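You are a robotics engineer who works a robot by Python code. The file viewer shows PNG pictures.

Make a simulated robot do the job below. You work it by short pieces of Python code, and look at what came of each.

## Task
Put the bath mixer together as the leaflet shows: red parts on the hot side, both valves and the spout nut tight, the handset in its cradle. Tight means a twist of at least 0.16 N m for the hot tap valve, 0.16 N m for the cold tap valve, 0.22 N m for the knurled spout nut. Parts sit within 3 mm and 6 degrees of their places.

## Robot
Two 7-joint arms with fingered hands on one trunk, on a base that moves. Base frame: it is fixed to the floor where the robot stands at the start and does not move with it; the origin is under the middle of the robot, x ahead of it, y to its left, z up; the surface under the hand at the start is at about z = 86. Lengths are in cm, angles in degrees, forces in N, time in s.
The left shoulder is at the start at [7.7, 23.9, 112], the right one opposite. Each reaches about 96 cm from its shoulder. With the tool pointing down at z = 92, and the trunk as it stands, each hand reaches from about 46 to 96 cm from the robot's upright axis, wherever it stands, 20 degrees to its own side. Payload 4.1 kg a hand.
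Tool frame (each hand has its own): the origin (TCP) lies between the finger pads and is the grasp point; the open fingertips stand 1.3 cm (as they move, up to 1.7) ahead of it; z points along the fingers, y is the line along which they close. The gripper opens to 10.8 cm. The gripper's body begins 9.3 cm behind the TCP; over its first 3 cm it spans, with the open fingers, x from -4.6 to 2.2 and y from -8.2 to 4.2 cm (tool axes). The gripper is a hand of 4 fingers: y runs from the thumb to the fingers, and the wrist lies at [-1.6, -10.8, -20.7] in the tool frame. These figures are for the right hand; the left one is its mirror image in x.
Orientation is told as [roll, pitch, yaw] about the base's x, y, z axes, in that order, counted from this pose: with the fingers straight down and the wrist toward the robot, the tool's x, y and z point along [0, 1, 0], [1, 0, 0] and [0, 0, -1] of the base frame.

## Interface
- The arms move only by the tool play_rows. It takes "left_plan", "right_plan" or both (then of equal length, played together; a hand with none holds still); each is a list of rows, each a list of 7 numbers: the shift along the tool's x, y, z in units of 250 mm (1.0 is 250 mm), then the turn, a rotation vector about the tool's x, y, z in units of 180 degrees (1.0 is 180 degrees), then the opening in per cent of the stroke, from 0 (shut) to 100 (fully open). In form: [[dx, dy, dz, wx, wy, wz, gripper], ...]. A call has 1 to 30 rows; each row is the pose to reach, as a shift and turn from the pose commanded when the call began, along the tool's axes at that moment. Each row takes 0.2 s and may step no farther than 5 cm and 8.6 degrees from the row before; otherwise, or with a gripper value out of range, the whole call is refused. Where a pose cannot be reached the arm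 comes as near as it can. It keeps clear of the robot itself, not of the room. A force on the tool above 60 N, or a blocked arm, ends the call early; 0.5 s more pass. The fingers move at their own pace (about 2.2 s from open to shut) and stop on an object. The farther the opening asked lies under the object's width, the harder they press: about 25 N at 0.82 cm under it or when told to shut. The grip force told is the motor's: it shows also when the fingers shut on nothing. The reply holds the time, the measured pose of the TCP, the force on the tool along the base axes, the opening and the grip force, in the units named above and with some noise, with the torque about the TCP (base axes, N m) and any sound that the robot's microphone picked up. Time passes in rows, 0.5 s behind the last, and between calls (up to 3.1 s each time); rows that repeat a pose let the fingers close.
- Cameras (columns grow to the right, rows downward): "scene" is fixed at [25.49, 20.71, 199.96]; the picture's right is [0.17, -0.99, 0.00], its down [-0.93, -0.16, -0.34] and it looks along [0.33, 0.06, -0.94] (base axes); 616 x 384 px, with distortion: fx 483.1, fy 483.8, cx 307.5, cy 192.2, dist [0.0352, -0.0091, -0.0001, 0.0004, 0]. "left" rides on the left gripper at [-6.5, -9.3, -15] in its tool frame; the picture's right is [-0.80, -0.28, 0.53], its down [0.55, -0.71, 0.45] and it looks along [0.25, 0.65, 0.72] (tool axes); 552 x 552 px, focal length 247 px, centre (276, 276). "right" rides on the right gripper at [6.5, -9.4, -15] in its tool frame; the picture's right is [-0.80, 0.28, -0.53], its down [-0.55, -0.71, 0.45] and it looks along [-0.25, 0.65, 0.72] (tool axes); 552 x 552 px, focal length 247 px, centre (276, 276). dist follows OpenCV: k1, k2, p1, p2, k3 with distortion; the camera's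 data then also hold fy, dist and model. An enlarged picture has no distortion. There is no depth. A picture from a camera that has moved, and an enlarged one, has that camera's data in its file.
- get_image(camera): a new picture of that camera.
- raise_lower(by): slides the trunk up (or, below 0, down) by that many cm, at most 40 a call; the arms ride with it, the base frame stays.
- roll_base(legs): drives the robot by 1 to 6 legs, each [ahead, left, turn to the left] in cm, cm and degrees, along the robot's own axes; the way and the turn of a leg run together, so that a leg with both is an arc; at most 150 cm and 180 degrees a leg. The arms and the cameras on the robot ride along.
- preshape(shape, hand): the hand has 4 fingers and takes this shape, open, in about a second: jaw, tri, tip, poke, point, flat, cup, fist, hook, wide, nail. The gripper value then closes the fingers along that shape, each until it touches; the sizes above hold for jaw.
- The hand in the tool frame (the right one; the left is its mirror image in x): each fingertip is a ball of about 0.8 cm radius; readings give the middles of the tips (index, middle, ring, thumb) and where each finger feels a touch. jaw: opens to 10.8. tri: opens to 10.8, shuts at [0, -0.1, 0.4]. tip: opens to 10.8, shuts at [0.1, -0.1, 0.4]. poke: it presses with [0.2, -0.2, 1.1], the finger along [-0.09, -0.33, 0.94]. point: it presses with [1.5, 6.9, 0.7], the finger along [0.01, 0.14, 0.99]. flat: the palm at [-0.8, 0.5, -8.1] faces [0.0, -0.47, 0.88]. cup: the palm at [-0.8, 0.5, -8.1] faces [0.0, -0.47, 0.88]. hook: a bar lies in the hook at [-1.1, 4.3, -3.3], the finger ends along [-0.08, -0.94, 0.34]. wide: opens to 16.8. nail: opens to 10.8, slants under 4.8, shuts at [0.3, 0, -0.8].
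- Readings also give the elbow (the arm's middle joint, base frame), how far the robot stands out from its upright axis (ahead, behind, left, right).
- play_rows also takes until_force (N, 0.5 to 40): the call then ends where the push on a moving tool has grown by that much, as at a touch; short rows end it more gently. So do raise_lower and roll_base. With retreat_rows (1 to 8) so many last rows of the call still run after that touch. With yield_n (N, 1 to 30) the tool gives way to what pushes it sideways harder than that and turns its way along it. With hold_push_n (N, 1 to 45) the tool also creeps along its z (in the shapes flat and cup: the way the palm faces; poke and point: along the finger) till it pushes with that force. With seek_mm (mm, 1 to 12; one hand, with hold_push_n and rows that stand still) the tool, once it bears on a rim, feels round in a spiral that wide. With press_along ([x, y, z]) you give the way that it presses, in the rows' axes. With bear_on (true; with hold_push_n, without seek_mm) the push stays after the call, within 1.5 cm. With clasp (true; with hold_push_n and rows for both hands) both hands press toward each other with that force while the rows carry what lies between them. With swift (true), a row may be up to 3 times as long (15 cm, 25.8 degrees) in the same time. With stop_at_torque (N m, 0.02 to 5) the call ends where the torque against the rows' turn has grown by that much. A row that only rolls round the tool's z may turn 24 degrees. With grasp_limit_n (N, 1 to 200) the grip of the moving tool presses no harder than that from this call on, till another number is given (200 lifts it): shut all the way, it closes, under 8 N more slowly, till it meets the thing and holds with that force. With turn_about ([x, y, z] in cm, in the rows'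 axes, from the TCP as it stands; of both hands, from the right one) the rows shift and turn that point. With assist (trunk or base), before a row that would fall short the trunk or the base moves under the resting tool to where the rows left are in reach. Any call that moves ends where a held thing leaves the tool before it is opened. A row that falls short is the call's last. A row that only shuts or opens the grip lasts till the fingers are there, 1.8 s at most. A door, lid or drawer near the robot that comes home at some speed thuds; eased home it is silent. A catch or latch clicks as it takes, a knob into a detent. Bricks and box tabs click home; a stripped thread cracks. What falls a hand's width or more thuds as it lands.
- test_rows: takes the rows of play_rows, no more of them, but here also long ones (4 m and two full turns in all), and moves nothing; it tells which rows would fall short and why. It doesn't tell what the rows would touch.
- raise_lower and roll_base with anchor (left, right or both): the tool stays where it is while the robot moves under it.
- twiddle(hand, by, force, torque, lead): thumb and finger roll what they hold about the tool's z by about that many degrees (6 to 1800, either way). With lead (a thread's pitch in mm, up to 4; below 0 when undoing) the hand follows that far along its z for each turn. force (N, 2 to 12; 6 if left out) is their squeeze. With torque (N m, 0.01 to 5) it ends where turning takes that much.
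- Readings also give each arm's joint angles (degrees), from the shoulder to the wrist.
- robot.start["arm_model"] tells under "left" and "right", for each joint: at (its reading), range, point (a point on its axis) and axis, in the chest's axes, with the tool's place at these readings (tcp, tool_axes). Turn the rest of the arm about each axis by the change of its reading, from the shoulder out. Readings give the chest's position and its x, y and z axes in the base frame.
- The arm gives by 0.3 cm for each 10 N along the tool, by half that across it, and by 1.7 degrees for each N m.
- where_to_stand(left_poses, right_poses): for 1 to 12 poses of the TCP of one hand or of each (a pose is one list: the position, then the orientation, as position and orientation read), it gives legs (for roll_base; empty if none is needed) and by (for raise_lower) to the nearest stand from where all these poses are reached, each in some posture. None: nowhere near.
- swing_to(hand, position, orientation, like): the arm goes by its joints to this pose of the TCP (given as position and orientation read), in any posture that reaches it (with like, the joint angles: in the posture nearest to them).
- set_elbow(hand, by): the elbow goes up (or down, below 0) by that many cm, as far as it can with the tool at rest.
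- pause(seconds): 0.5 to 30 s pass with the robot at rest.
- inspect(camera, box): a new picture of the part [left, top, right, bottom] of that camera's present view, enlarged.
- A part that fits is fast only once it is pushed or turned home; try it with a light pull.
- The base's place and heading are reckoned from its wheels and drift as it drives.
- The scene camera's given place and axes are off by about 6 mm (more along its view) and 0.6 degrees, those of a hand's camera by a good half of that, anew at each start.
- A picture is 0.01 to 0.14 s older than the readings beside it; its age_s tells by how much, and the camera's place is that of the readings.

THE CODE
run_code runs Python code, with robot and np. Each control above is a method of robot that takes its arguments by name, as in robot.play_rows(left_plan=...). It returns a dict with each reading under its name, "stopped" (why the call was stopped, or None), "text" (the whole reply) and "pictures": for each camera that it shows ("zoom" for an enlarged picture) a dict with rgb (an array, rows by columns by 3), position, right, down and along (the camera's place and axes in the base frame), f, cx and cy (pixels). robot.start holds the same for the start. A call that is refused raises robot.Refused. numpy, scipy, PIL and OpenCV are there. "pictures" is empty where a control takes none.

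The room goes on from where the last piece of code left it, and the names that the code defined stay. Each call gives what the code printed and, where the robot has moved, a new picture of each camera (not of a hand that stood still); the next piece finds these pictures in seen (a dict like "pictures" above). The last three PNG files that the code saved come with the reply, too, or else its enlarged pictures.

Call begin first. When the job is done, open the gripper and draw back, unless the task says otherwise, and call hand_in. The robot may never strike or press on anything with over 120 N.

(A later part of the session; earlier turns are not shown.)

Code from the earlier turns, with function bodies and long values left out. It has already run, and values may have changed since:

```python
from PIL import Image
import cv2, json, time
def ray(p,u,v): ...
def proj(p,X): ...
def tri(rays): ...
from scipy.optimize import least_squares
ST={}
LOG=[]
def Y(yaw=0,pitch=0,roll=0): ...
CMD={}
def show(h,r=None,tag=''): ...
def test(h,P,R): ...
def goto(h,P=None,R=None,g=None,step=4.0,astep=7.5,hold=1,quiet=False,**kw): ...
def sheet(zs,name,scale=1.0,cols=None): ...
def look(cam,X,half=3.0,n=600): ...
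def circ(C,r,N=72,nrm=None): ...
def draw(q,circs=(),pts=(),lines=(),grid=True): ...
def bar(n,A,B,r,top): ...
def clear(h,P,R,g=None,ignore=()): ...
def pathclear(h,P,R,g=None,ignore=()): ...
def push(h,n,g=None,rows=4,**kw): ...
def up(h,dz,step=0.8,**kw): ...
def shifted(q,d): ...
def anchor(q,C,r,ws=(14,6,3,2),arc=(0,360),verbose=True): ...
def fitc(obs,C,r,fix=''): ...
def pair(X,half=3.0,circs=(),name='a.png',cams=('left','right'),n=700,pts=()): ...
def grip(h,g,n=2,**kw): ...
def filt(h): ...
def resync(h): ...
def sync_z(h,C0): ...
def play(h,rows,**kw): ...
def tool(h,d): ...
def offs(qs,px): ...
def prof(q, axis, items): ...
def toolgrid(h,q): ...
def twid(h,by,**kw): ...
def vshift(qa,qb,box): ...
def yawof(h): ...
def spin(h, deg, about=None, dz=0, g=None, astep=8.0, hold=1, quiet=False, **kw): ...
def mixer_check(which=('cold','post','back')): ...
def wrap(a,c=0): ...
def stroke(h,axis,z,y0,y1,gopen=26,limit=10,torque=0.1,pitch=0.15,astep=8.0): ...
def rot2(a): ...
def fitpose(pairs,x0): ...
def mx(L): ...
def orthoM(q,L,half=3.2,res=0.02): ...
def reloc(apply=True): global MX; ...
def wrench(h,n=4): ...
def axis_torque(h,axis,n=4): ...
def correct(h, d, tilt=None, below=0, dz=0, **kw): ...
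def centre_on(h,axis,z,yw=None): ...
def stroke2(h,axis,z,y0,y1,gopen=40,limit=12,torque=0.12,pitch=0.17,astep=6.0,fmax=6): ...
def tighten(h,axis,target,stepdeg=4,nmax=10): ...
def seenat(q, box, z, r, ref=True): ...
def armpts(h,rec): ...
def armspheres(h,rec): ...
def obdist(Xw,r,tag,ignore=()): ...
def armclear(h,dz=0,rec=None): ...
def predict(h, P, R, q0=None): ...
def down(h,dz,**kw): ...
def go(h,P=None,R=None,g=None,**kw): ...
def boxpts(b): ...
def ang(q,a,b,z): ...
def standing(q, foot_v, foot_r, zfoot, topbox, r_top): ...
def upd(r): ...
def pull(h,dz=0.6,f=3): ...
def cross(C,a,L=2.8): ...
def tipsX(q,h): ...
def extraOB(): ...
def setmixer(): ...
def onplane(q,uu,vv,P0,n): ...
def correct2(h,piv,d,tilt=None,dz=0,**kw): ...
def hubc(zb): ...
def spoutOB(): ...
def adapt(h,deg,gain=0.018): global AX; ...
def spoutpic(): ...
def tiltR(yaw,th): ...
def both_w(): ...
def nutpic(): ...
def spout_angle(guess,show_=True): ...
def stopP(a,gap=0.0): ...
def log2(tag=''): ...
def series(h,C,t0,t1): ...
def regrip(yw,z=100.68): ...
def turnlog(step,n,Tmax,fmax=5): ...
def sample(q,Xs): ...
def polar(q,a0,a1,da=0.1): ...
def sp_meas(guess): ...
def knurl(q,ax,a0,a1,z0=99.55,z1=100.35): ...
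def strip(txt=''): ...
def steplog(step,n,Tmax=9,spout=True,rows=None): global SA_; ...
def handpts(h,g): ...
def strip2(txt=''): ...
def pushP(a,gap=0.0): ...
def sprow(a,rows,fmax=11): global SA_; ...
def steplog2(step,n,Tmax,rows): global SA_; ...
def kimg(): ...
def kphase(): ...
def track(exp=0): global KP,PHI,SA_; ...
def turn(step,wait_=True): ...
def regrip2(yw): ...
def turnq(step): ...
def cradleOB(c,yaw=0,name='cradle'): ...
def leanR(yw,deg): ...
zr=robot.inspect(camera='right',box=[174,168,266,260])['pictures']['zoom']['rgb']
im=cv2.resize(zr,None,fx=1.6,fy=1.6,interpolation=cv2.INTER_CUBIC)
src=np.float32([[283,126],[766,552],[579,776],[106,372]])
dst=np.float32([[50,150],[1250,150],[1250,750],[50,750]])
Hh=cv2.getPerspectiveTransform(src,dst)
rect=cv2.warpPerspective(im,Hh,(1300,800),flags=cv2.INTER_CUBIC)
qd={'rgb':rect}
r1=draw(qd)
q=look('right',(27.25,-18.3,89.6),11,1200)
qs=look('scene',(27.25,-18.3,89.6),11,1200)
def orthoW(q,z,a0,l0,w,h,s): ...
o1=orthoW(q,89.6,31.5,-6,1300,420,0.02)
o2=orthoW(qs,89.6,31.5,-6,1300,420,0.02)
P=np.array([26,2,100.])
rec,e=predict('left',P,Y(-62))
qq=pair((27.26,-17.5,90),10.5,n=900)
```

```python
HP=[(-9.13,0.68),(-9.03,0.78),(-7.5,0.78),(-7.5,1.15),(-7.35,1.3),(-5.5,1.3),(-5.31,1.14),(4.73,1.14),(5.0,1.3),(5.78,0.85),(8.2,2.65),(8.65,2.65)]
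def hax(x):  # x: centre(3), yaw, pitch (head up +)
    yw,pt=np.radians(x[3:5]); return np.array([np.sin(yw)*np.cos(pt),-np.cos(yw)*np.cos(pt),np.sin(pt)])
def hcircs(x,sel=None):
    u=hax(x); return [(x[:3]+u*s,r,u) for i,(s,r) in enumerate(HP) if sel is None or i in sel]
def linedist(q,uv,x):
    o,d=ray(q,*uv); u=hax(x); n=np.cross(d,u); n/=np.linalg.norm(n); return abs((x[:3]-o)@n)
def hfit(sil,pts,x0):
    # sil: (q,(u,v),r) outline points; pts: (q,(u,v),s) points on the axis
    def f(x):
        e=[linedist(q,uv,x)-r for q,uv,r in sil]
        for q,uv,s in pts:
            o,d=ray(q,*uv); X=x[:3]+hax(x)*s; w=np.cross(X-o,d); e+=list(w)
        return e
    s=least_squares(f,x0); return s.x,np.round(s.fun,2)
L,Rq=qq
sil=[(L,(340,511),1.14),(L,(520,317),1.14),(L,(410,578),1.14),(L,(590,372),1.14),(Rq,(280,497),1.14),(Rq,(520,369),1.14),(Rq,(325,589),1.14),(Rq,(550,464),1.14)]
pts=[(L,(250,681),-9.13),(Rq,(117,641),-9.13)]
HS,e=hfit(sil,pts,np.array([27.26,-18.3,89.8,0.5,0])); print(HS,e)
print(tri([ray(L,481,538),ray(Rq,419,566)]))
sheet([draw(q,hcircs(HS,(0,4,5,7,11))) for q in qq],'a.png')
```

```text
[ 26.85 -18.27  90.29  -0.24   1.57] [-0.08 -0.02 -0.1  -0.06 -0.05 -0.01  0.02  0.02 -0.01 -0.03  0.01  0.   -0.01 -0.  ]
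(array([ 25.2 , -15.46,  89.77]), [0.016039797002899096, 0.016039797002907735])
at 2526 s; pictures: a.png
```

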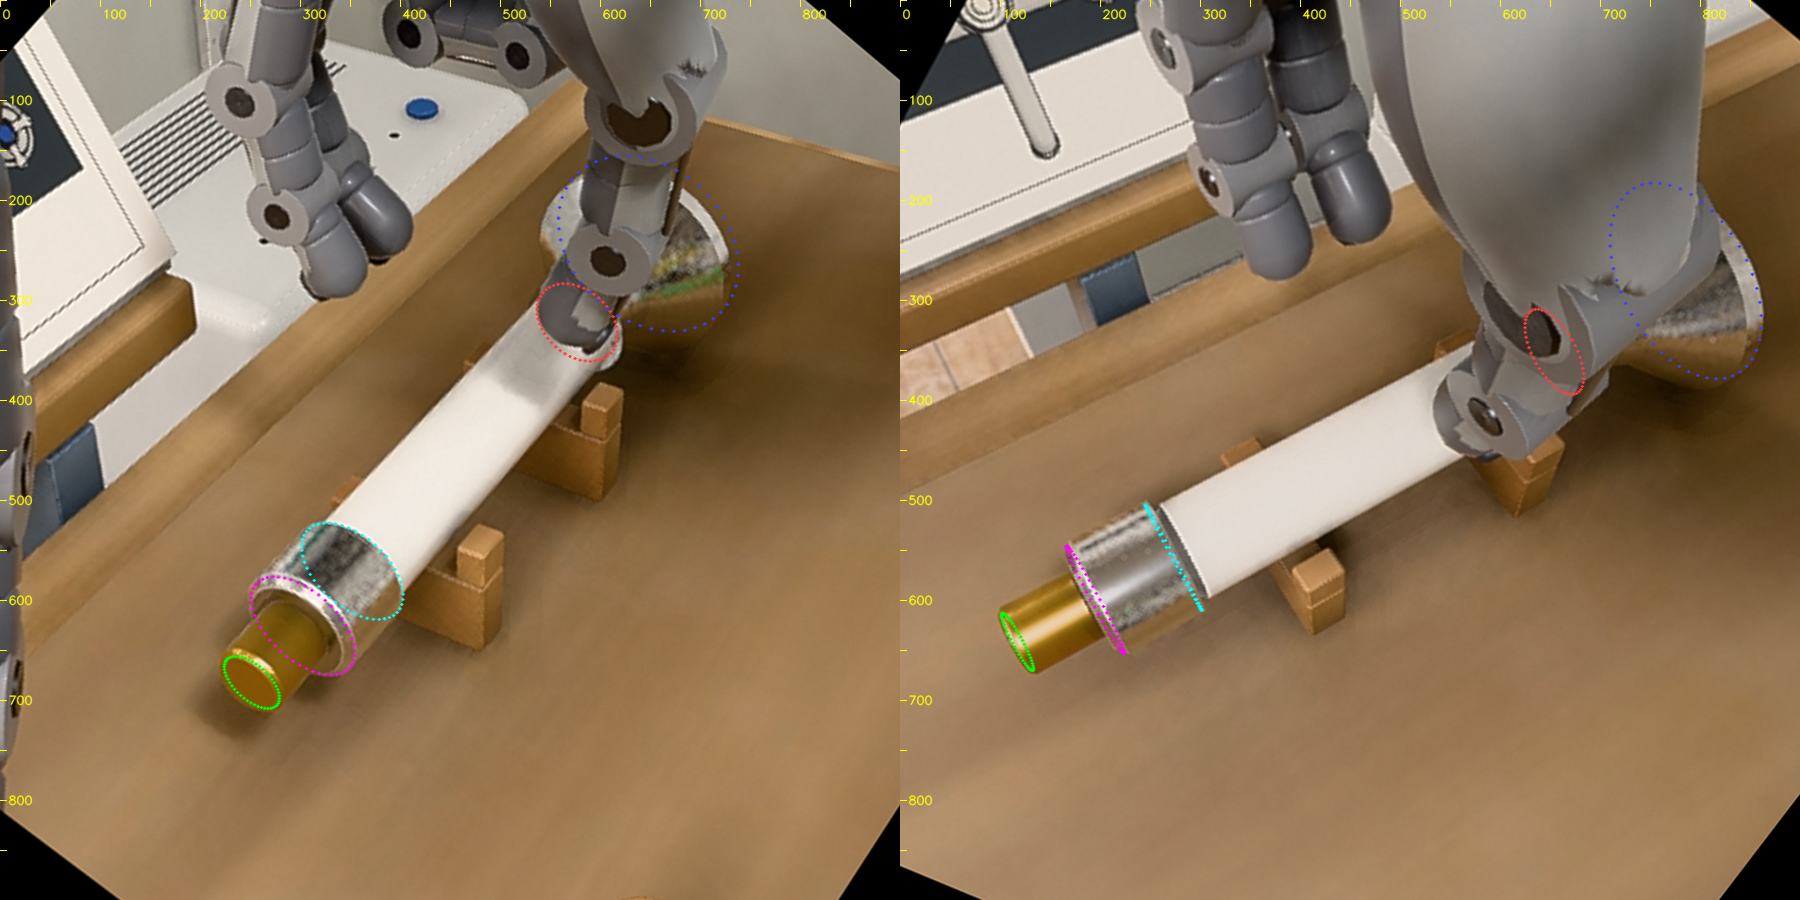

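```python
def hfit0(sil,pts,x0,free=(0,1,2,3)):
    free=list(free)
    def f(y):
        x=x0.copy(); x[free]+=y
        e=[linedist(q,uv,x)-r for q,uv,r in sil]
        for q,uv,s in pts:
            o,d=ray(q,*uv); X=x[:3]+hax(x)*s; e+=list(np.cross(X-o,d))
        return e
    s=least_squares(f,np.zeros(len(free)),method='lm'); x=x0.copy(); x[free]+=s.x; return x,np.round(s.fun,2)
HS,e=hfit0(sil,pts,np.array([27.1,-18.3,90.0,0.5,0])); print(HS,e)
grip('right',33,1)
goto('right',np.r_[HS[0]+0.05,HS[1]-0.15,93.5],Y(HS[3]-1),step=1.0)
down('right',93.5-(HS[2]+0.35),step=0.25,until=2.0)
print(ST['right_fingertips'])
qq=pair(HS[:3],5,n=800)
```

```text
[ 26.97 -18.26  90.07   0.62   0.  ] [-0.07  0.01 -0.1  -0.07 -0.05 -0.02  0.03  0.05  0.   -0.03  0.02 -0.01 -0.01 -0.01]
grip R cmd [ 27.29 -18.4   94.99] [ 0.  -0.   0.5] rd-cmd [ 0.16  0.01 -0.06] [ 0.  -0.4  0.4] F [-0.1  0.8  0.2] M [-0.02  0.02  0.01] w 3.64 gf 0.0 t 2526.3 >> right_mean force: [0.08, -0.09, 0.33]
 R cmd [ 27.04 -18.39  93.48] [ 0.  -0.  -0.4] rd-cmd [ 0.12  0.16 -0.11] [ 0.1 -0.3  0.2] F [ 0.7 -1.  -0.2] M [ 0.01 -0.01 -0.01] w 3.68 gf 0.0 t 2527.1 
down R cmd [ 27.07 -18.38  90.4 ] [ 0.  -0.  -0.4] rd-cmd [ 0.16  0.04 -0.02] [ 0.1 -0.3  0.2] F [-0.3 -0.5  0.1] M [ 0.03 -0.    0.02] w 3.68 gf 0.0 t 2530.3 >> right_mean force: [-0.28, 0.2, -0.29]
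[[0.9, 2.52, 0.41], [-0.88, 2.6, 0.36], [-2.66, -0.82, -5.91], [-0.15, -2.64, 0.34]]
at 2530 s; pictures: scene, right, a.png
```

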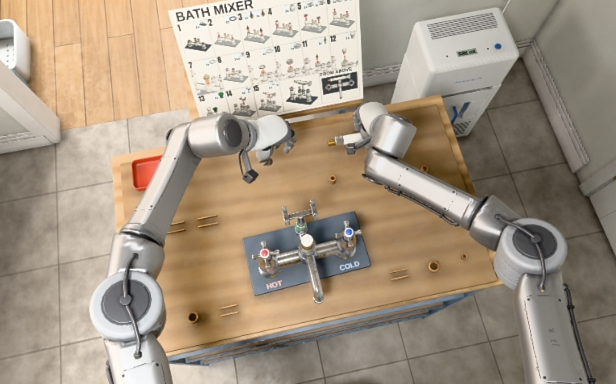

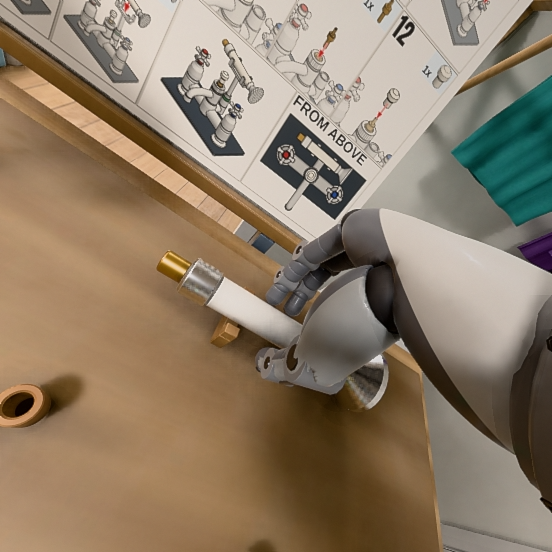

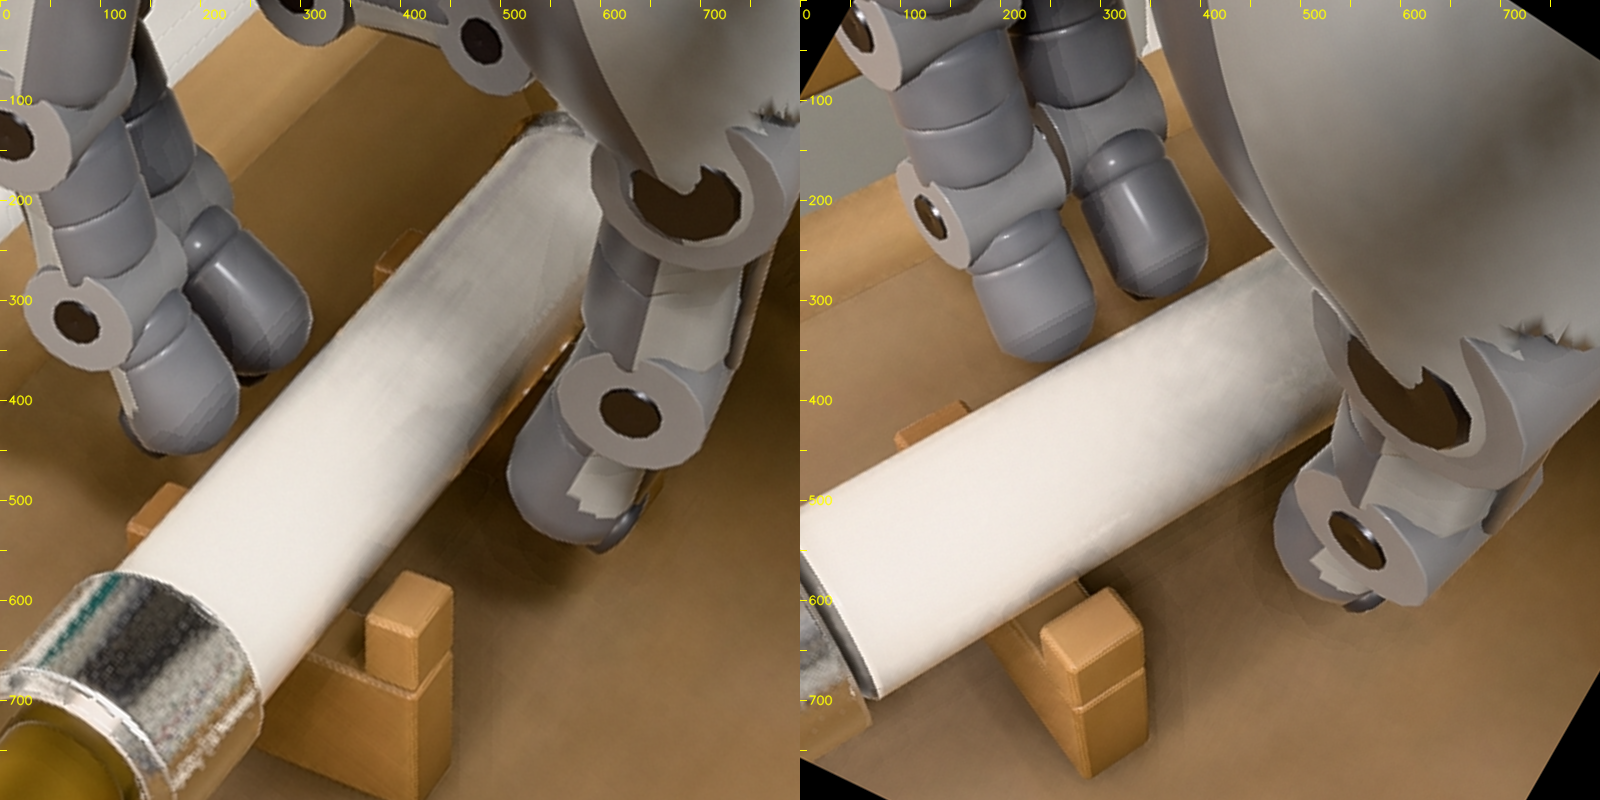

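```python
grip('right',0,3,grasp_limit_n=7)
grip('right',0,2,grasp_limit_n=20)
print(wrench('right',3))
up('right',0.6,step=0.1,until_force=6)
print(wrench('right',3))
up('right',2.4,step=0.3,until_force=6)
print(wrench('right',4))
qq=pair(HS[:3]+[0,0,3],10.5,n=900)
```

```text
grip R cmd [ 27.07 -18.38  90.4 ] [ 0.  -0.  -0.4] rd-cmd [ 0.14  0.03 -0.07] [ 0.1 -0.2  0.2] F [-1.1  0.3  0.7] M [-0.03 -0.01 -0.02] w 1.99 gf 7.0 t 2532.4 >> right_mean force: [-0.34, -0.25, 0.16] | right_touch: [[0.92, 0.9, 0.24], [-0.85, 0.98, 0.09], -, [-0.04, -1.28, 0.06]]
grip R cmd [ 27.07 -18.38  90.4 ] [ 0.  -0.  -0.4] rd-cmd [ 0.13  0.04 -0.05] [ 0.1 -0.3  0.2] F [-1.9 -0.2  0.8] M [ 0.03 -0.02  0.01] w 1.72 gf 19.7 t 2533.3 >> right_mean force: [-1.15, -0.26, -0.23] | right_touch: [[0.9, 0.91, 0.19], [-1.03, 0.99, 0.21], -, [-0.03, -1.19, -0.02]]
(array([-1.08,  0.11, -0.25]), array([-0.  , -0.  ,  0.01]))
 R cmd [ 27.07 -18.38  91.  ] [ 0.  -0.  -0.4] rd-cmd [ 0.12 -0.05 -0.06] [ 0.1 -0.3  0.2] F [-0.3 -0.7 -0.6] M [0.05 0.02 0.02] w 1.71 gf 20.4 t 2536.7 >> right_touch: [[0.9, 0.88, 0.19], [-1.01, 1.04, 0.17], -, [-0.02, -1.28, -0.05]]
(array([ 0.05, -0.04, -1.77]), array([ 0.04, -0.01,  0.  ]))
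 R cmd [ 27.08 -18.38  93.39] [ 0.  -0.  -0.3] rd-cmd [ 0.13 -0.01 -0.06] [ 0.1 -0.2  0.1] F [ 0.1 -0.4 -1.8] M [-0.01 -0.03  0.  ] w 1.68 gf 20.2 t 2540.8 >> right_touch: [[0.94, 0.8, 0.16], [-0.94, 0.99, 0.09], -, [0.08, -1.19, 0.04]]
(array([ 0.02, -0.01, -1.84]), array([ 0.04,  0.02, -0.01]))
at 2543 s; pictures: scene, right, a.png
```

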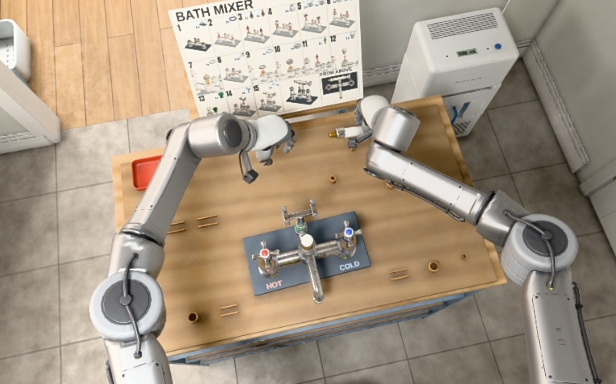

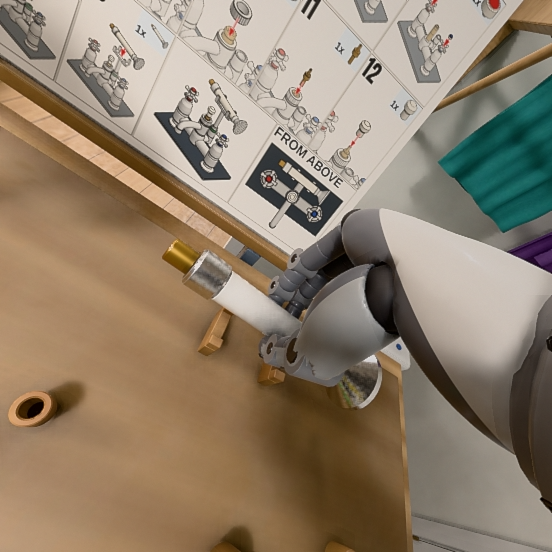

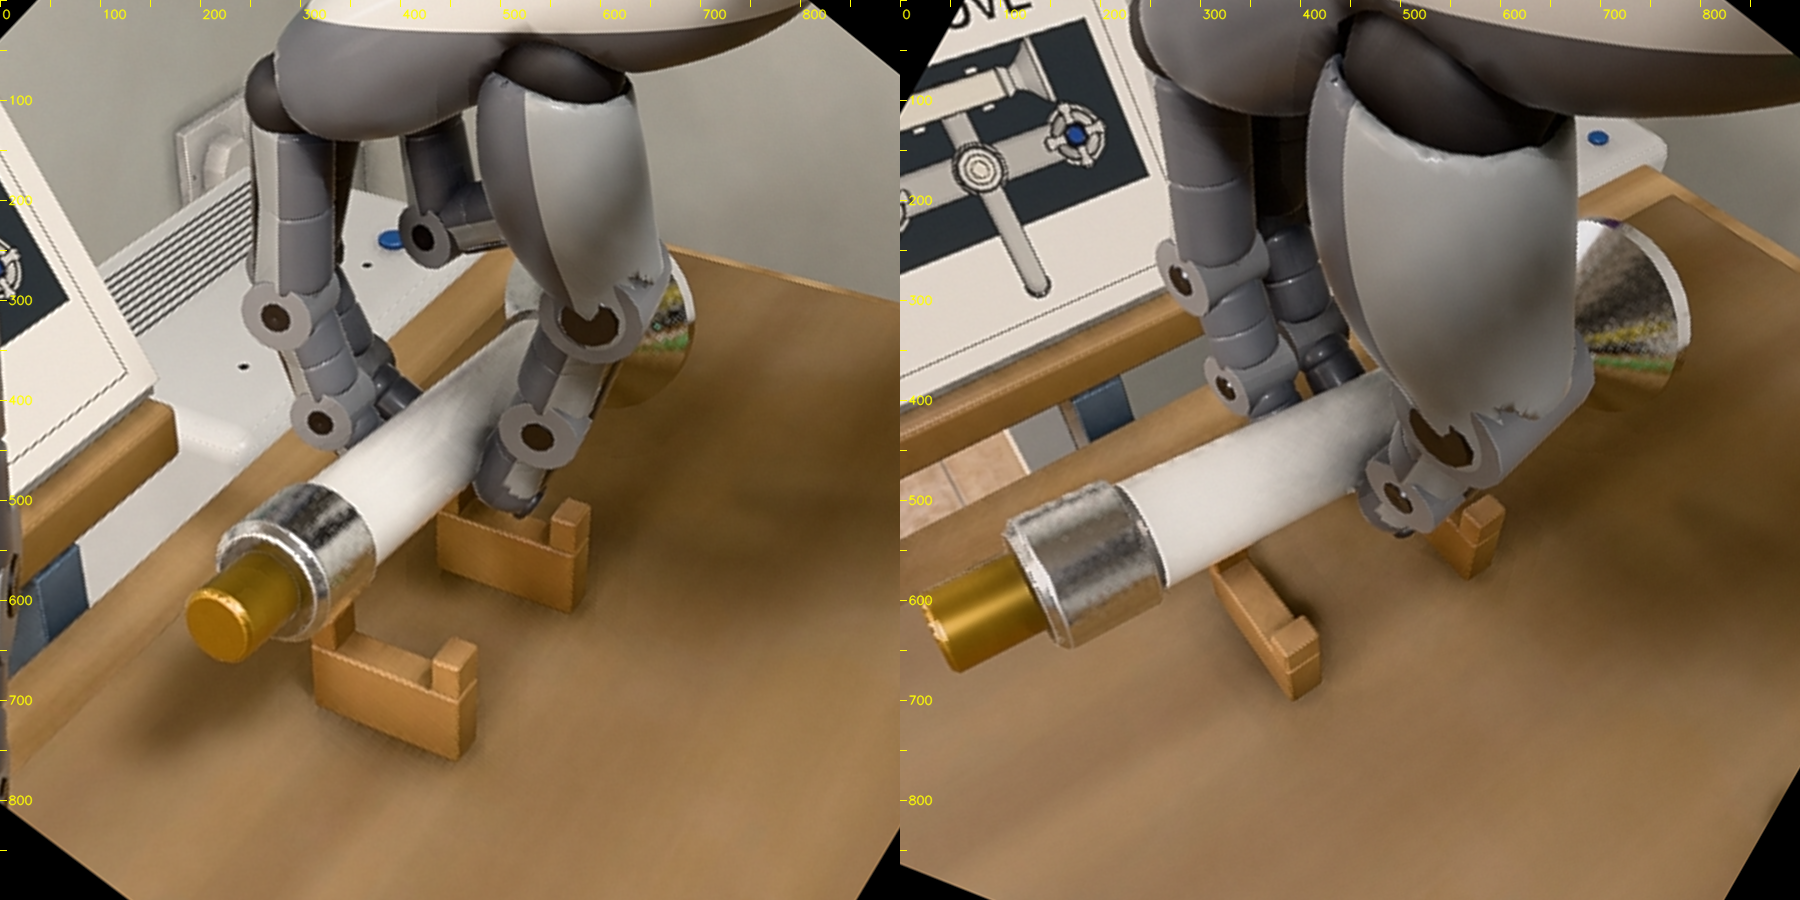

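```python
def hfit2(sil,pts,rings,x0,free=(0,1,2,3,4)):
    free=list(free)
    def f(y):
        x=x0.copy(); x[free]+=y; u=hax(x)
        e=[linedist(q,uv,x)-r for q,uv,r in sil]
        for q,uv,s in pts:
            o,d=ray(q,*uv); X=x[:3]+u*s; e+=list(np.cross(X-o,d))
        for q,uv,s,r in rings:
            o,d=ray(q,*uv); Xs=circ(x[:3]+u*s,r,360,u); dist=np.linalg.norm(np.cross(Xs-o,d),axis=1).min()
            c=x[:3]+u*s; t=((c-o)@u)/(d@u); e.append(dist*np.sign(np.linalg.norm(o+t*d-c)-r))
        return e
    s=least_squares(f,np.zeros(len(free)),diff_step=None,x_scale=1.0,method='lm'); x=x0.copy(); x[free]+=s.x; return x,np.round(s.fun,2)
L,Rq=qq
sil=[(L,(320,475),1.14),(L,(490,341),1.14),(L,(385,556),1.14),(L,(470,490),1.14),(Rq,(240,476),1.14),(Rq,(470,377),1.14),(Rq,(285,578),1.14),(Rq,(450,495),1.14)]
pts=[(L,(217,624),-9.13),(Rq,(38,636),-9.13)]
rings=[(L,(505,298),8.2,2.65),(L,(695,322),8.65,2.65),(Rq,(716,219),8.65,2.65),(Rq,(791,330),8.65,2.65)]
x,e=hfit2(sil,pts,rings,np.array([27,-18.2,93.1,2,-5.])); print(x,e,CMD['right'][0])
sheet([draw(q,hcircs(x,(0,4,5,7,11))) for q in qq],'a.png')
```

```text
[ 26.92 -18.26  93.6    0.78  -6.8 ] [-0.05 -0.04 -0.03  0.15  0.01 -0.08 -0.05  0.02 -0.02 -0.06  0.04  0.01 -0.03  0.    0.14 -0.04  0.08  0.09] [ 27.08 -18.38  93.39]
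at 2543 s; pictures: a.png
```

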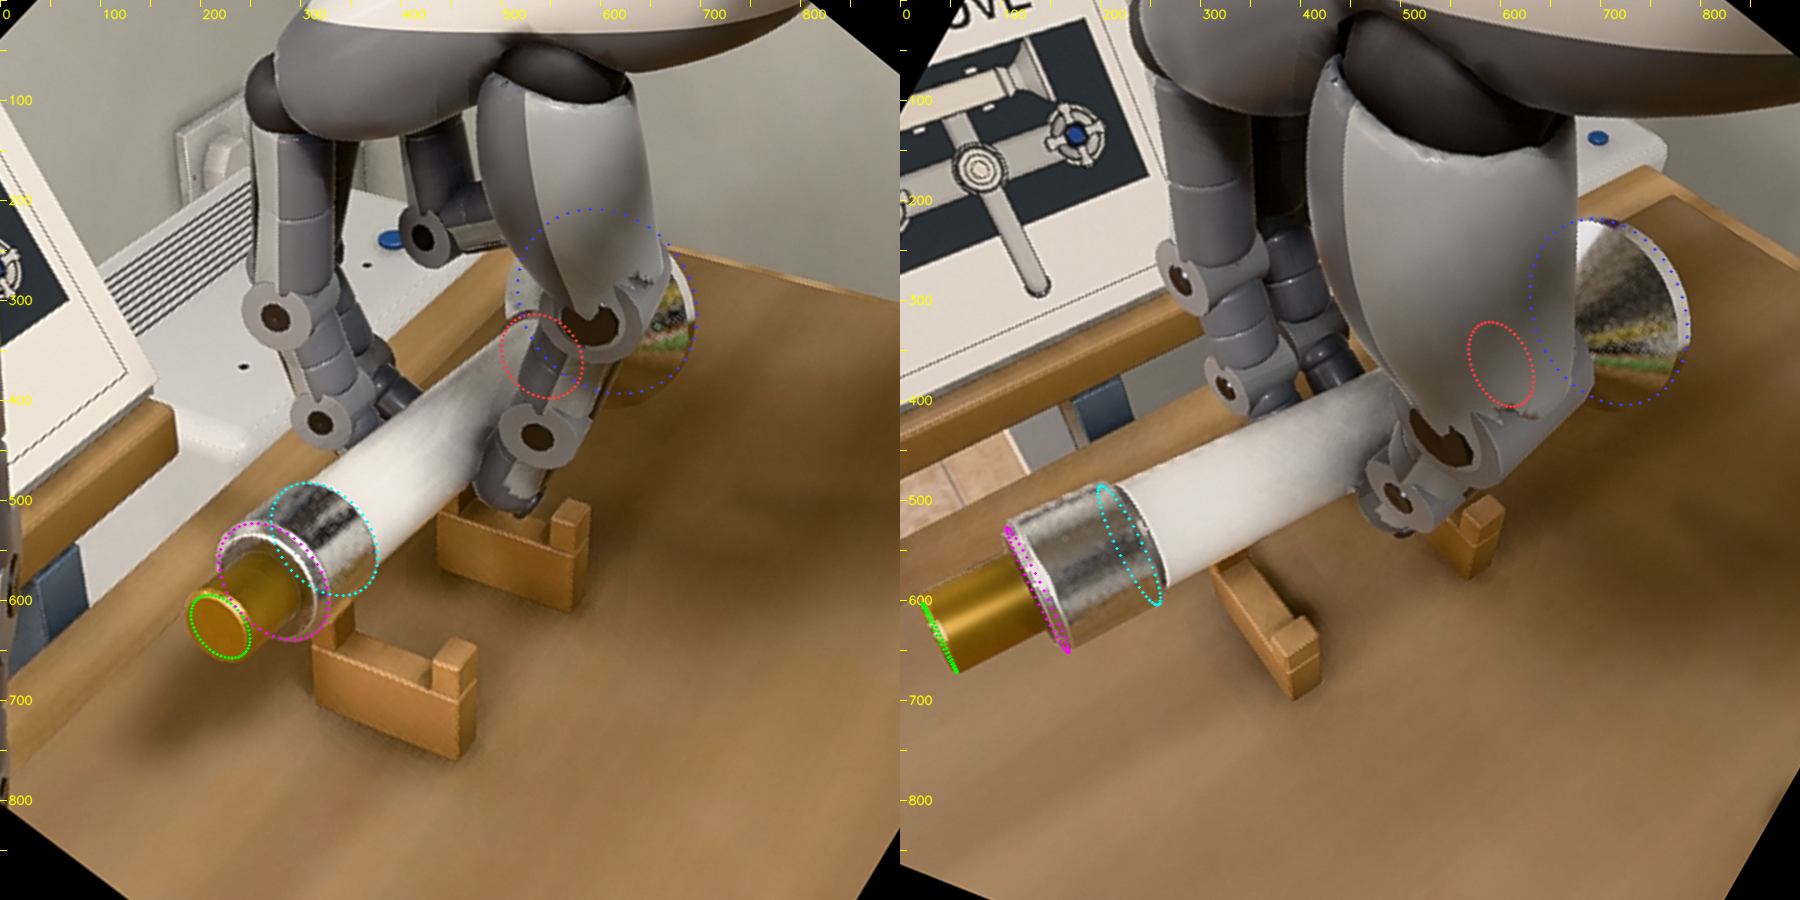

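```python
def rawz(box=[150,215,270,335]): return robot.inspect(camera='right',box=box)['pictures']['zoom']['rgb']
a0=rawz(); upd(robot.pause(seconds=6)); a1=rawz()
def tipc(im):
    hsv=cv2.cvtColor(im,cv2.COLOR_RGB2HSV); m=(hsv[...,1]>185)&(hsv[...,0]>12)&(hsv[...,0]<30); ys,xs=np.nonzero(m); return xs.mean(),ys.mean(),len(xs)
print(tipc(a0),tipc(a1)); show('right')
sheet([a0,a1],'a.png')
```

```text
(np.float64(234.4544251041922), np.float64(200.23907820544252), 20395) (np.float64(413.6472514953005), np.float64(236.35531187695813), 7022)
 R cmd [ 27.08 -18.38  93.39] [ 0.  -0.  -0.3] rd-cmd [ 0.12  0.01 -0.07] [ 0.1 -0.2  0. ] F [-0.5  0.7 -0.3] M [-0.02  0.02 -0.01] w 0.02 gf 19.9 t 2548.8
at 2549 s; pictures: scene, right, a.png
```

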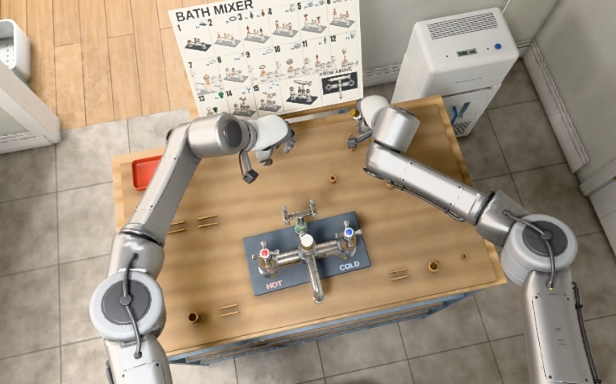

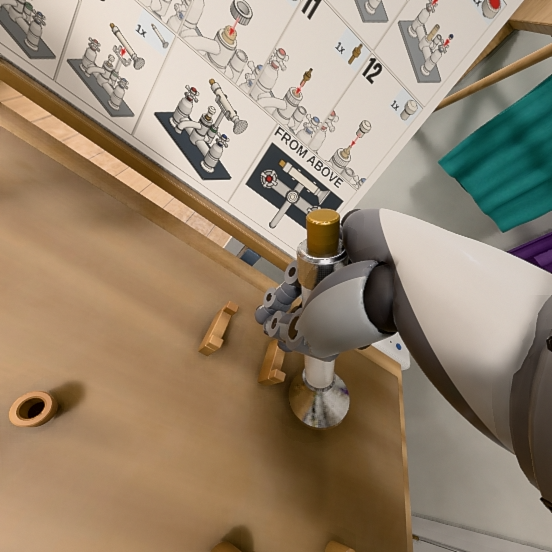

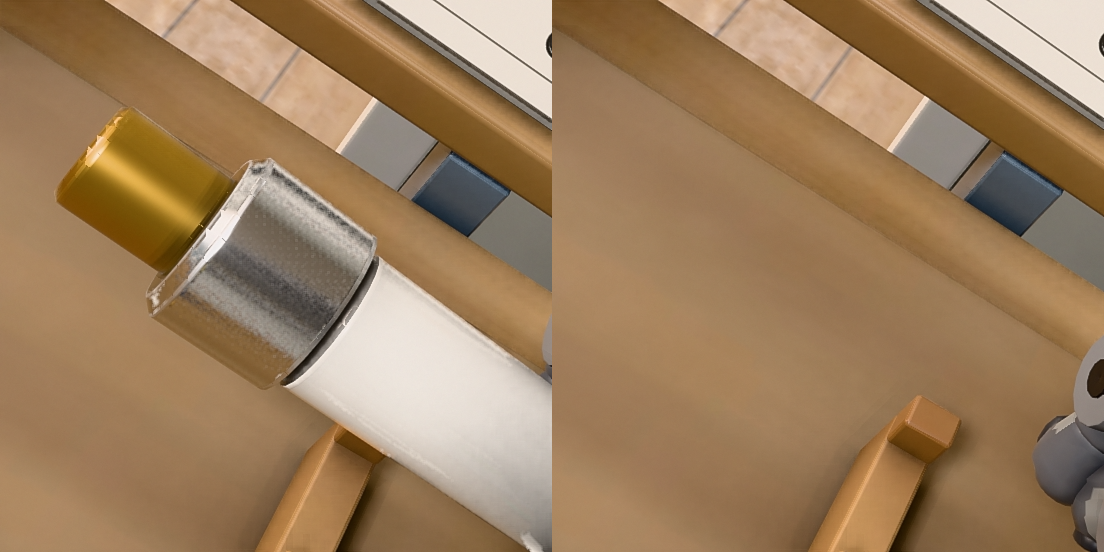

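```python
print(ST['right_fingertips']); print(LOG[-1] if isinstance(LOG,list) else '')
X=(27,-21,93)
qq=[look('left',X,11,900),look('right',X,11,900)]; sheet([draw(q) for q in qq],'a.png')
qs=look('scene',X,11,900); sheet([draw(qs)],'b.png')
```

```text
[[1.34, 0.52, 0.52], [-1.1, -0.78, -0.19], [-2.75, -0.46, -7.08], [0.36, -0.03, 0.13]]
{'stopped': None, 'text': 'time_s: 2548.8\nleft_position: [69.5, 36.58, 100.85]\nleft_orientation: [0.1, -0.5, -40.9]\nleft_force: [0.5, -0.4, -0.8]\nleft_mean force: [-0.06, 0.02, 0.02]\nleft_moment: [0.02, -0.01, 0.01]\nleft_grip_width: 3.21\nleft_grip_force: 0.1\nleft_shape: tip\nleft_fingertips: [[-0.05, 2.32, 0.42], [0.88, -0.38, -5.12], [2.66, -0.72, -5.87], [0.12, -2.53, 0.34]]\nleft_joint angles: [82.4, 30.8, -86.1, 40.8, -52.6, 50.1, 129.8]\nleft_elbow: [28.87, 49.29, 125.3]\nright_position: [83.31, 17.91, 93.32]\nright_orientation: [0.1, -0.2, 20.9]\nright_force: [-0.7, 0.5, -0.3]\nright_mean force: [-0.17, 0.2, -0.43]\nright_moment: [-0.03, 0.01, -0.01]\nright_grip_width: 0.02\nright_grip_force: 19.9\nright_shape: tri\nright_fingertips: [[1.34, 0.52, 0.52], [-1.1, -0.78, -0.19], [-2.75, -0.46, -7.08], [0.36, -0.03, 0.13]]\nright_touch: [[1.24, 1.75, -6.13], -, -, [-0.27, -0.88, -3.37]]\nright_joint angles: [70.4, 35.8, -76.4, 64.5, 51.1, -51.5, 57.3]\nright_elbow: [50.85, -13.12, 119.05]\ntrunk travel left (down, up): [-76.9, 17.1]\nrobot x, y, heading: [-3.45, 3.98, 21.1]\nstands out: [90.6, 28.9, 38.1, 43.3]\nchest position: [-3.03, 4.26, 126.3]\nchest axes: [[0.9314, 0.3638, -0.0058], [-0.3638, 0.9315, 0.0002], [0.0055, 0.0019, 1.0]]', 'time_s': 2548.8, 'left_position': [69.5, 36.58, 100.85], 'left_orientation': [0.1, -0.5, -40.9], 'left_force': [0.5, -0.4, -0.8], 'left_mean force': [-0.06, 0.02, 0.02], 'left_moment': [0.02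, -0.01, 0.01], 'left_grip_width': 3.21, 'left_grip_force': 0.1, 'left_shape': 'tip', 'left_fingertips': [[-0.05, 2.32, 0.42], [0.88, -0.38, -5.12], [2.66, -0.72, -5.87], [0.12, -2.53, 0.34]], 'left_joint angles': [82.4, 30.8, -86.1, 40.8, -52.6, 50.1, 129.8], 'left_elbow': [28.87, 49.29, 125.3], 'right_position': [83.31, 17.91, 93.32], 'right_orientation': [0.1, -0.2, 20.9], 'right_force': [-0.7, 0.5, -0.3], 'right_mean force': [-0.17, 0.2, -0.43], 'right_moment': [-0.03, 0.01, -0.01], 'right_grip_width': 0.02, 'right_grip_force': 19.9, 'right_shape': 'tri', 'right_fingertips': [[1.34, 0.52, 0.52], [-1.1, -0.78, -0.19], [-2.75, -0.46, -7.08], [0.36, -0.03, 0.13]], 'right_touch': [[1.24, 1.75, -6.13], None, None, [-0.27, -0.88, -3.37]], 'right_joint angles': [70.4, 35.8, -76.4, 64.5, 51.1, -51.5, 57.3], 'right_elbow': [50.85, -13.12, 119.05], 'trunk travel left (down, up)': [-76.9, 17.1], 'robot x, y, heading': [-3.45, 3.98, 21.1], 'stands out': [90.6, 28.9, 38.1, 43.3], 'chest position': [-3.03, 4.26, 126.3], 'chest axes': [[0.9314, 0.3638, -0.0058], [-0.3638, 0.9315, 0.0002], [0.0055, 0.0019, 1.0]]}
at 2549 s; pictures: a.png, b.png
```

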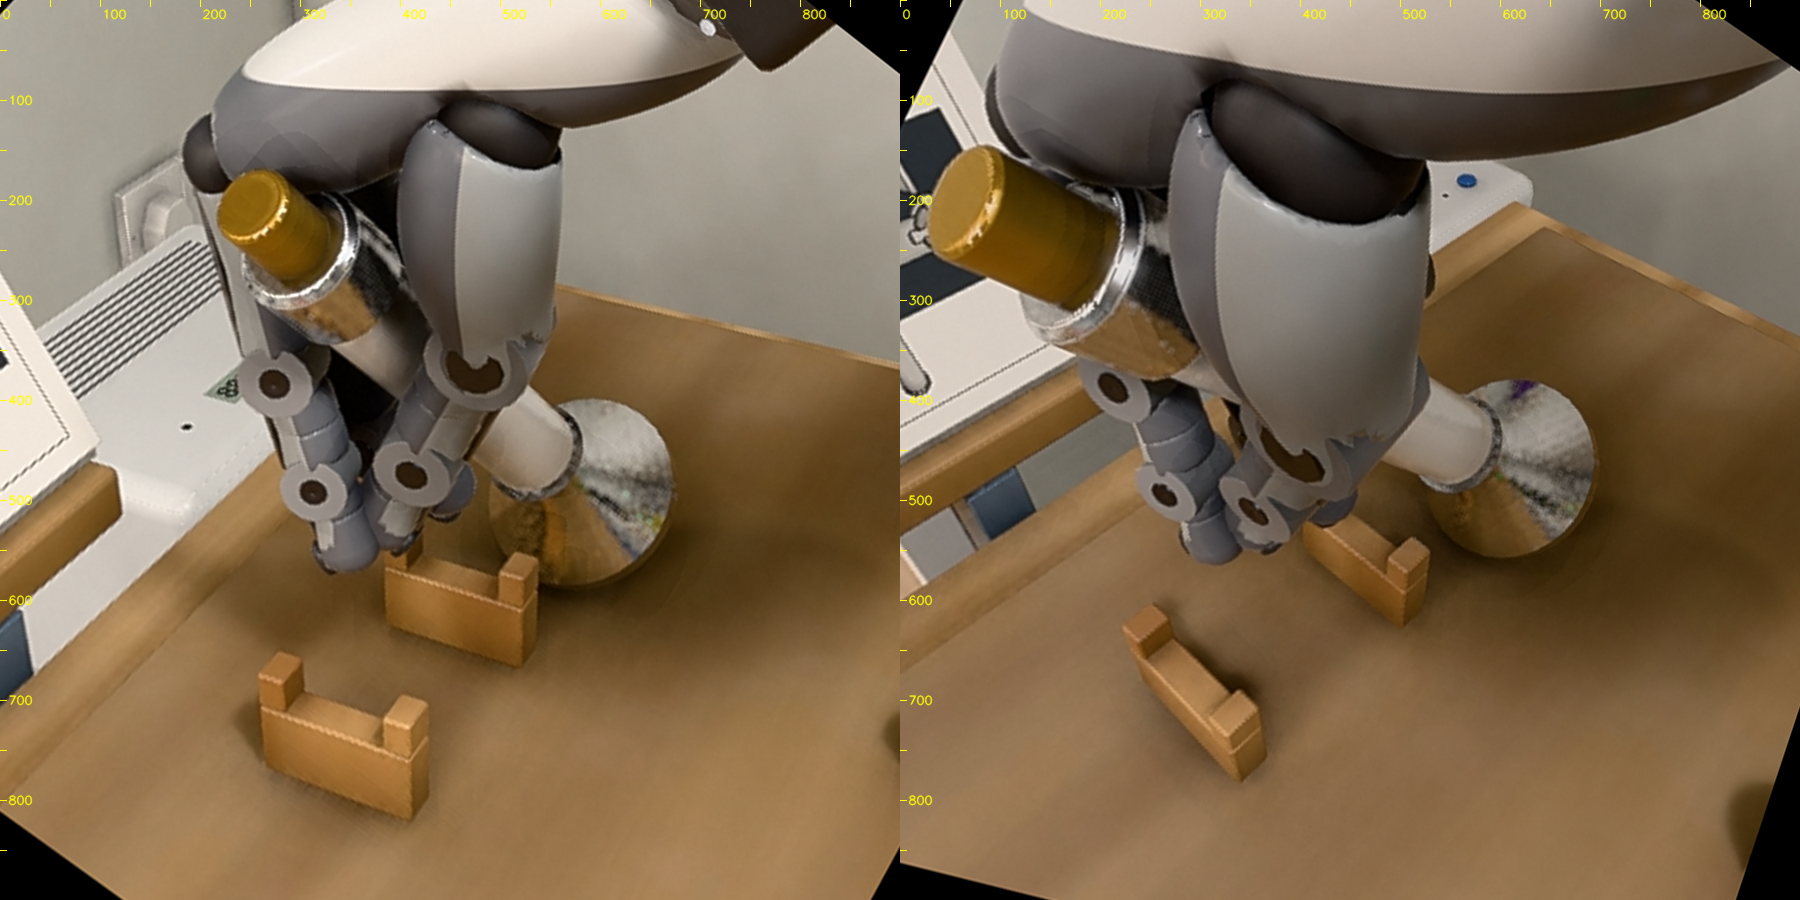

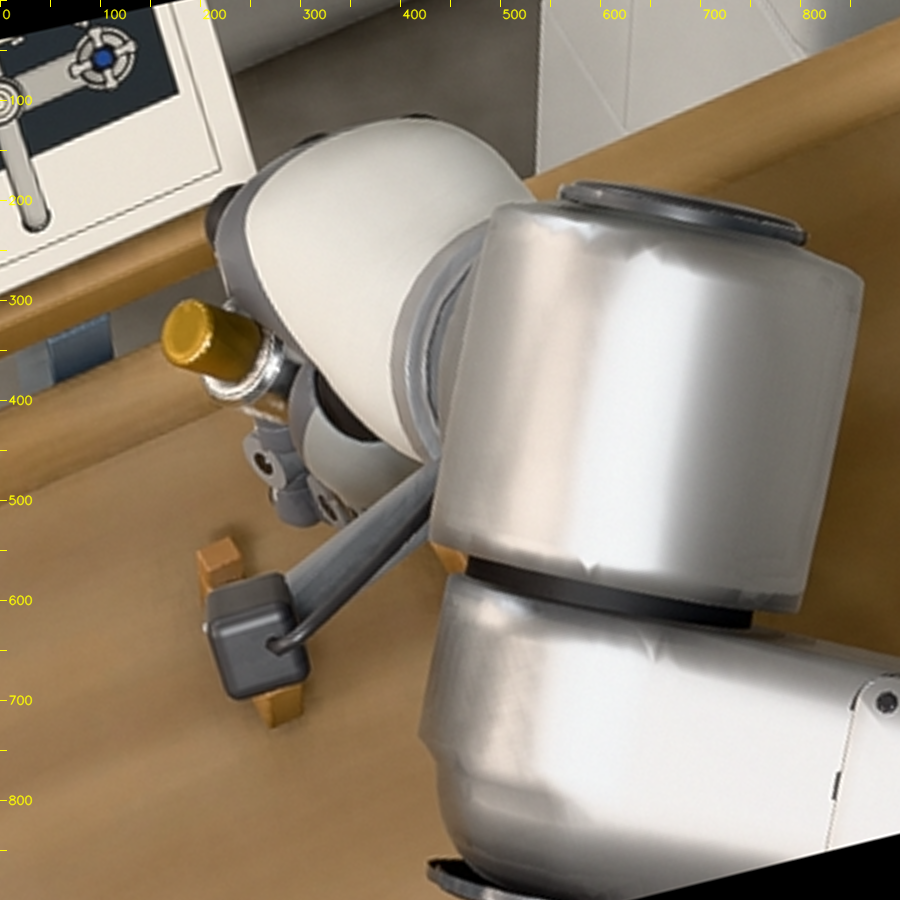

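```python
L,Rq=qq
print(tri([ray(L,252,207),ray(Rq,63,203),ray(qs,187,333)]))
print(tri([ray(L,583,494),ray(Rq,610,468)]))
sil=[(L,(335,345),1.14),(L,(400,398),1.14),(L,(540,398),1.14),(L,(482,465),1.14),(Rq,(560,388),1.14),(Rq,(505,472),1.14)]
pts=[(L,(252,207),-9.13),(Rq,(63,203),-9.13),(qs,(187,333),-9.13)]
rings=[(L,(593,399),8.3,2.65),(L,(675,490),8.3,2.65),(L,(580,588),8.3,2.65),(L,(490,505),8.3,2.65),(Rq,(615,379),8.3,2.65),(Rq,(698,460),8.3,2.65),(Rq,(603,557),8.3,2.65),(Rq,(521,490),8.3,2.65)]
x,e=hfit2(sil,pts,rings,np.array([26,-21,95.,-20,-45.])); print(x,e)
u=hax(x); print('tip',x[:3]-9.13*u,'head',x[:3]+8.65*u, 'lowest',circ(x[:3]+8.65*u,2.65,360,u)[np.argmin(circ(x[:3]+8.65*u,2.65,360,u)[:,2])])
sheet([draw(q,hcircs(x,(0,4,5,7,11))) for q in qq],'a.png')
Pt,Rt=CMD['right']
for nm,t in (('index',[1.24,1.75,-6.13]),('thumb',[-0.27,-0.88,-3.37])):
    Xc=Pt+Rt@np.array(t); s=(Xc-x[:3])@u; print(nm,Xc,'s',s,'radial',Xc-x[:3]-s*u)
```

```text
(array([ 27.95, -14.77, 102.06]), [0.07861376682264559, 0.10158555305824343, 0.0646889710810921])
(array([ 25.81, -26.92,  88.31]), [0.017959724805330892, 0.017959724805323894])
[ 26.72 -20.74  95.26 -11.64 -48.15] [ 0.    0.02 -0.1   0.06  0.25  0.01  0.07  0.03  0.03 -0.02 -0.1   0.01 -0.02  0.05 -0.02 -0.02  0.09  0.21  0.08  0.16  0.21  0.    0.18]
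tip [ 27.95 -14.77 102.06] head [ 25.55 -26.39  88.81] lowest [ 25.94 -24.45  87.04]
index [ 28.84 -17.16  99.52] s -5.8068591034505666 radial [ 1.34 -0.21 -0.06]
thumb [ 26.2  -18.65  96.76] s -2.4183299718722613 radial [-0.84  0.51 -0.29]
at 2549 s; pictures: a.png
```

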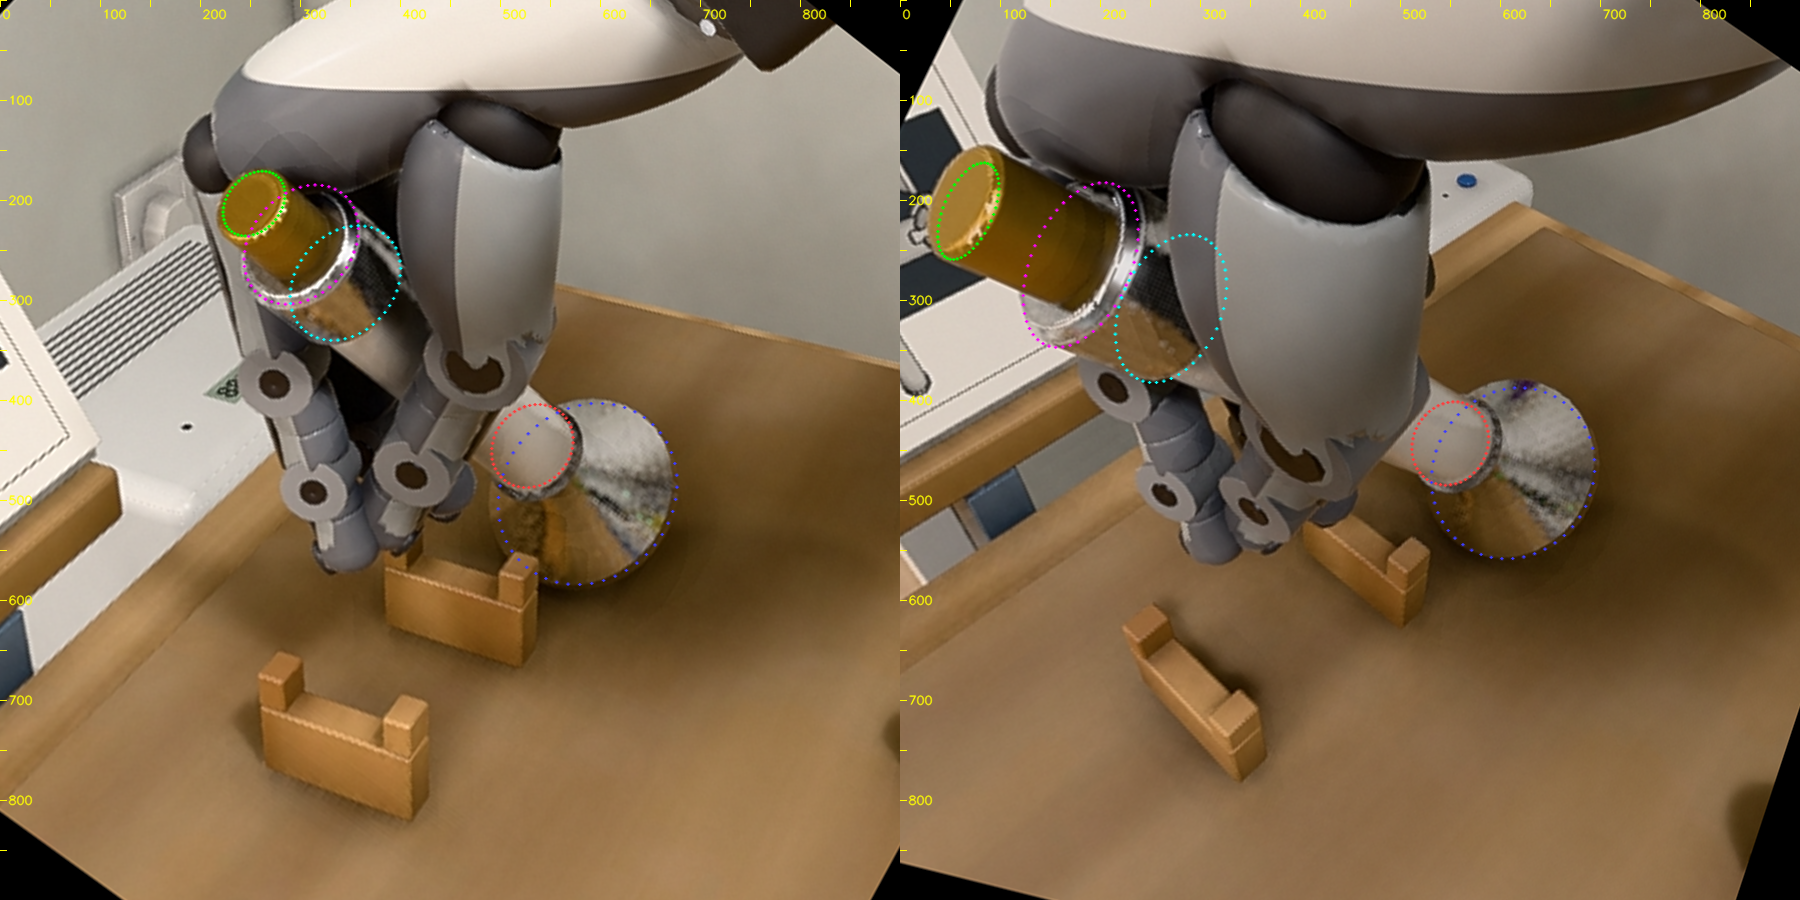

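```python
grip('right',5,2,grasp_limit_n=8)
print(wrench('right',3)); print(ST['right_fingertips'],ST.get('right_touch'))
X=(27,-21,93)
qq=[look('left',X,11,900),look('right',X,11,900)]; sheet([draw(q) for q in qq],'a.png')
```

```text
grip R cmd [ 27.08 -18.38  93.39] [ 0.  -0.  -0.3] rd-cmd [ 0.13  0.01 -0.07] [ 0.1 -0.2  0.2] F [-0.2  0.2 -1.2] M [0.01 0.04 0.  ] w 0.57 gf 0.1 t 2550.7 >> right_mean force: [-0.14, 0.29, -0.6] | right_touch: [[1.17, 1.7, -2.66], -, -, [-0.36, -1.07, -0.82]]
(array([ 0.02,  0.27, -0.75]), array([ 0.01,  0.01, -0.03]))
[[0.96, 1.02, 0.39], [-0.89, 1.02, 0.45], [-2.75, -0.88, -5.94], [0.09, -1.12, 0.22]] [[1.15, 1.81, -2.55], None, None, [-0.25, -0.89, -0.79]]
at 2552 s; pictures: scene, right, a.png
```

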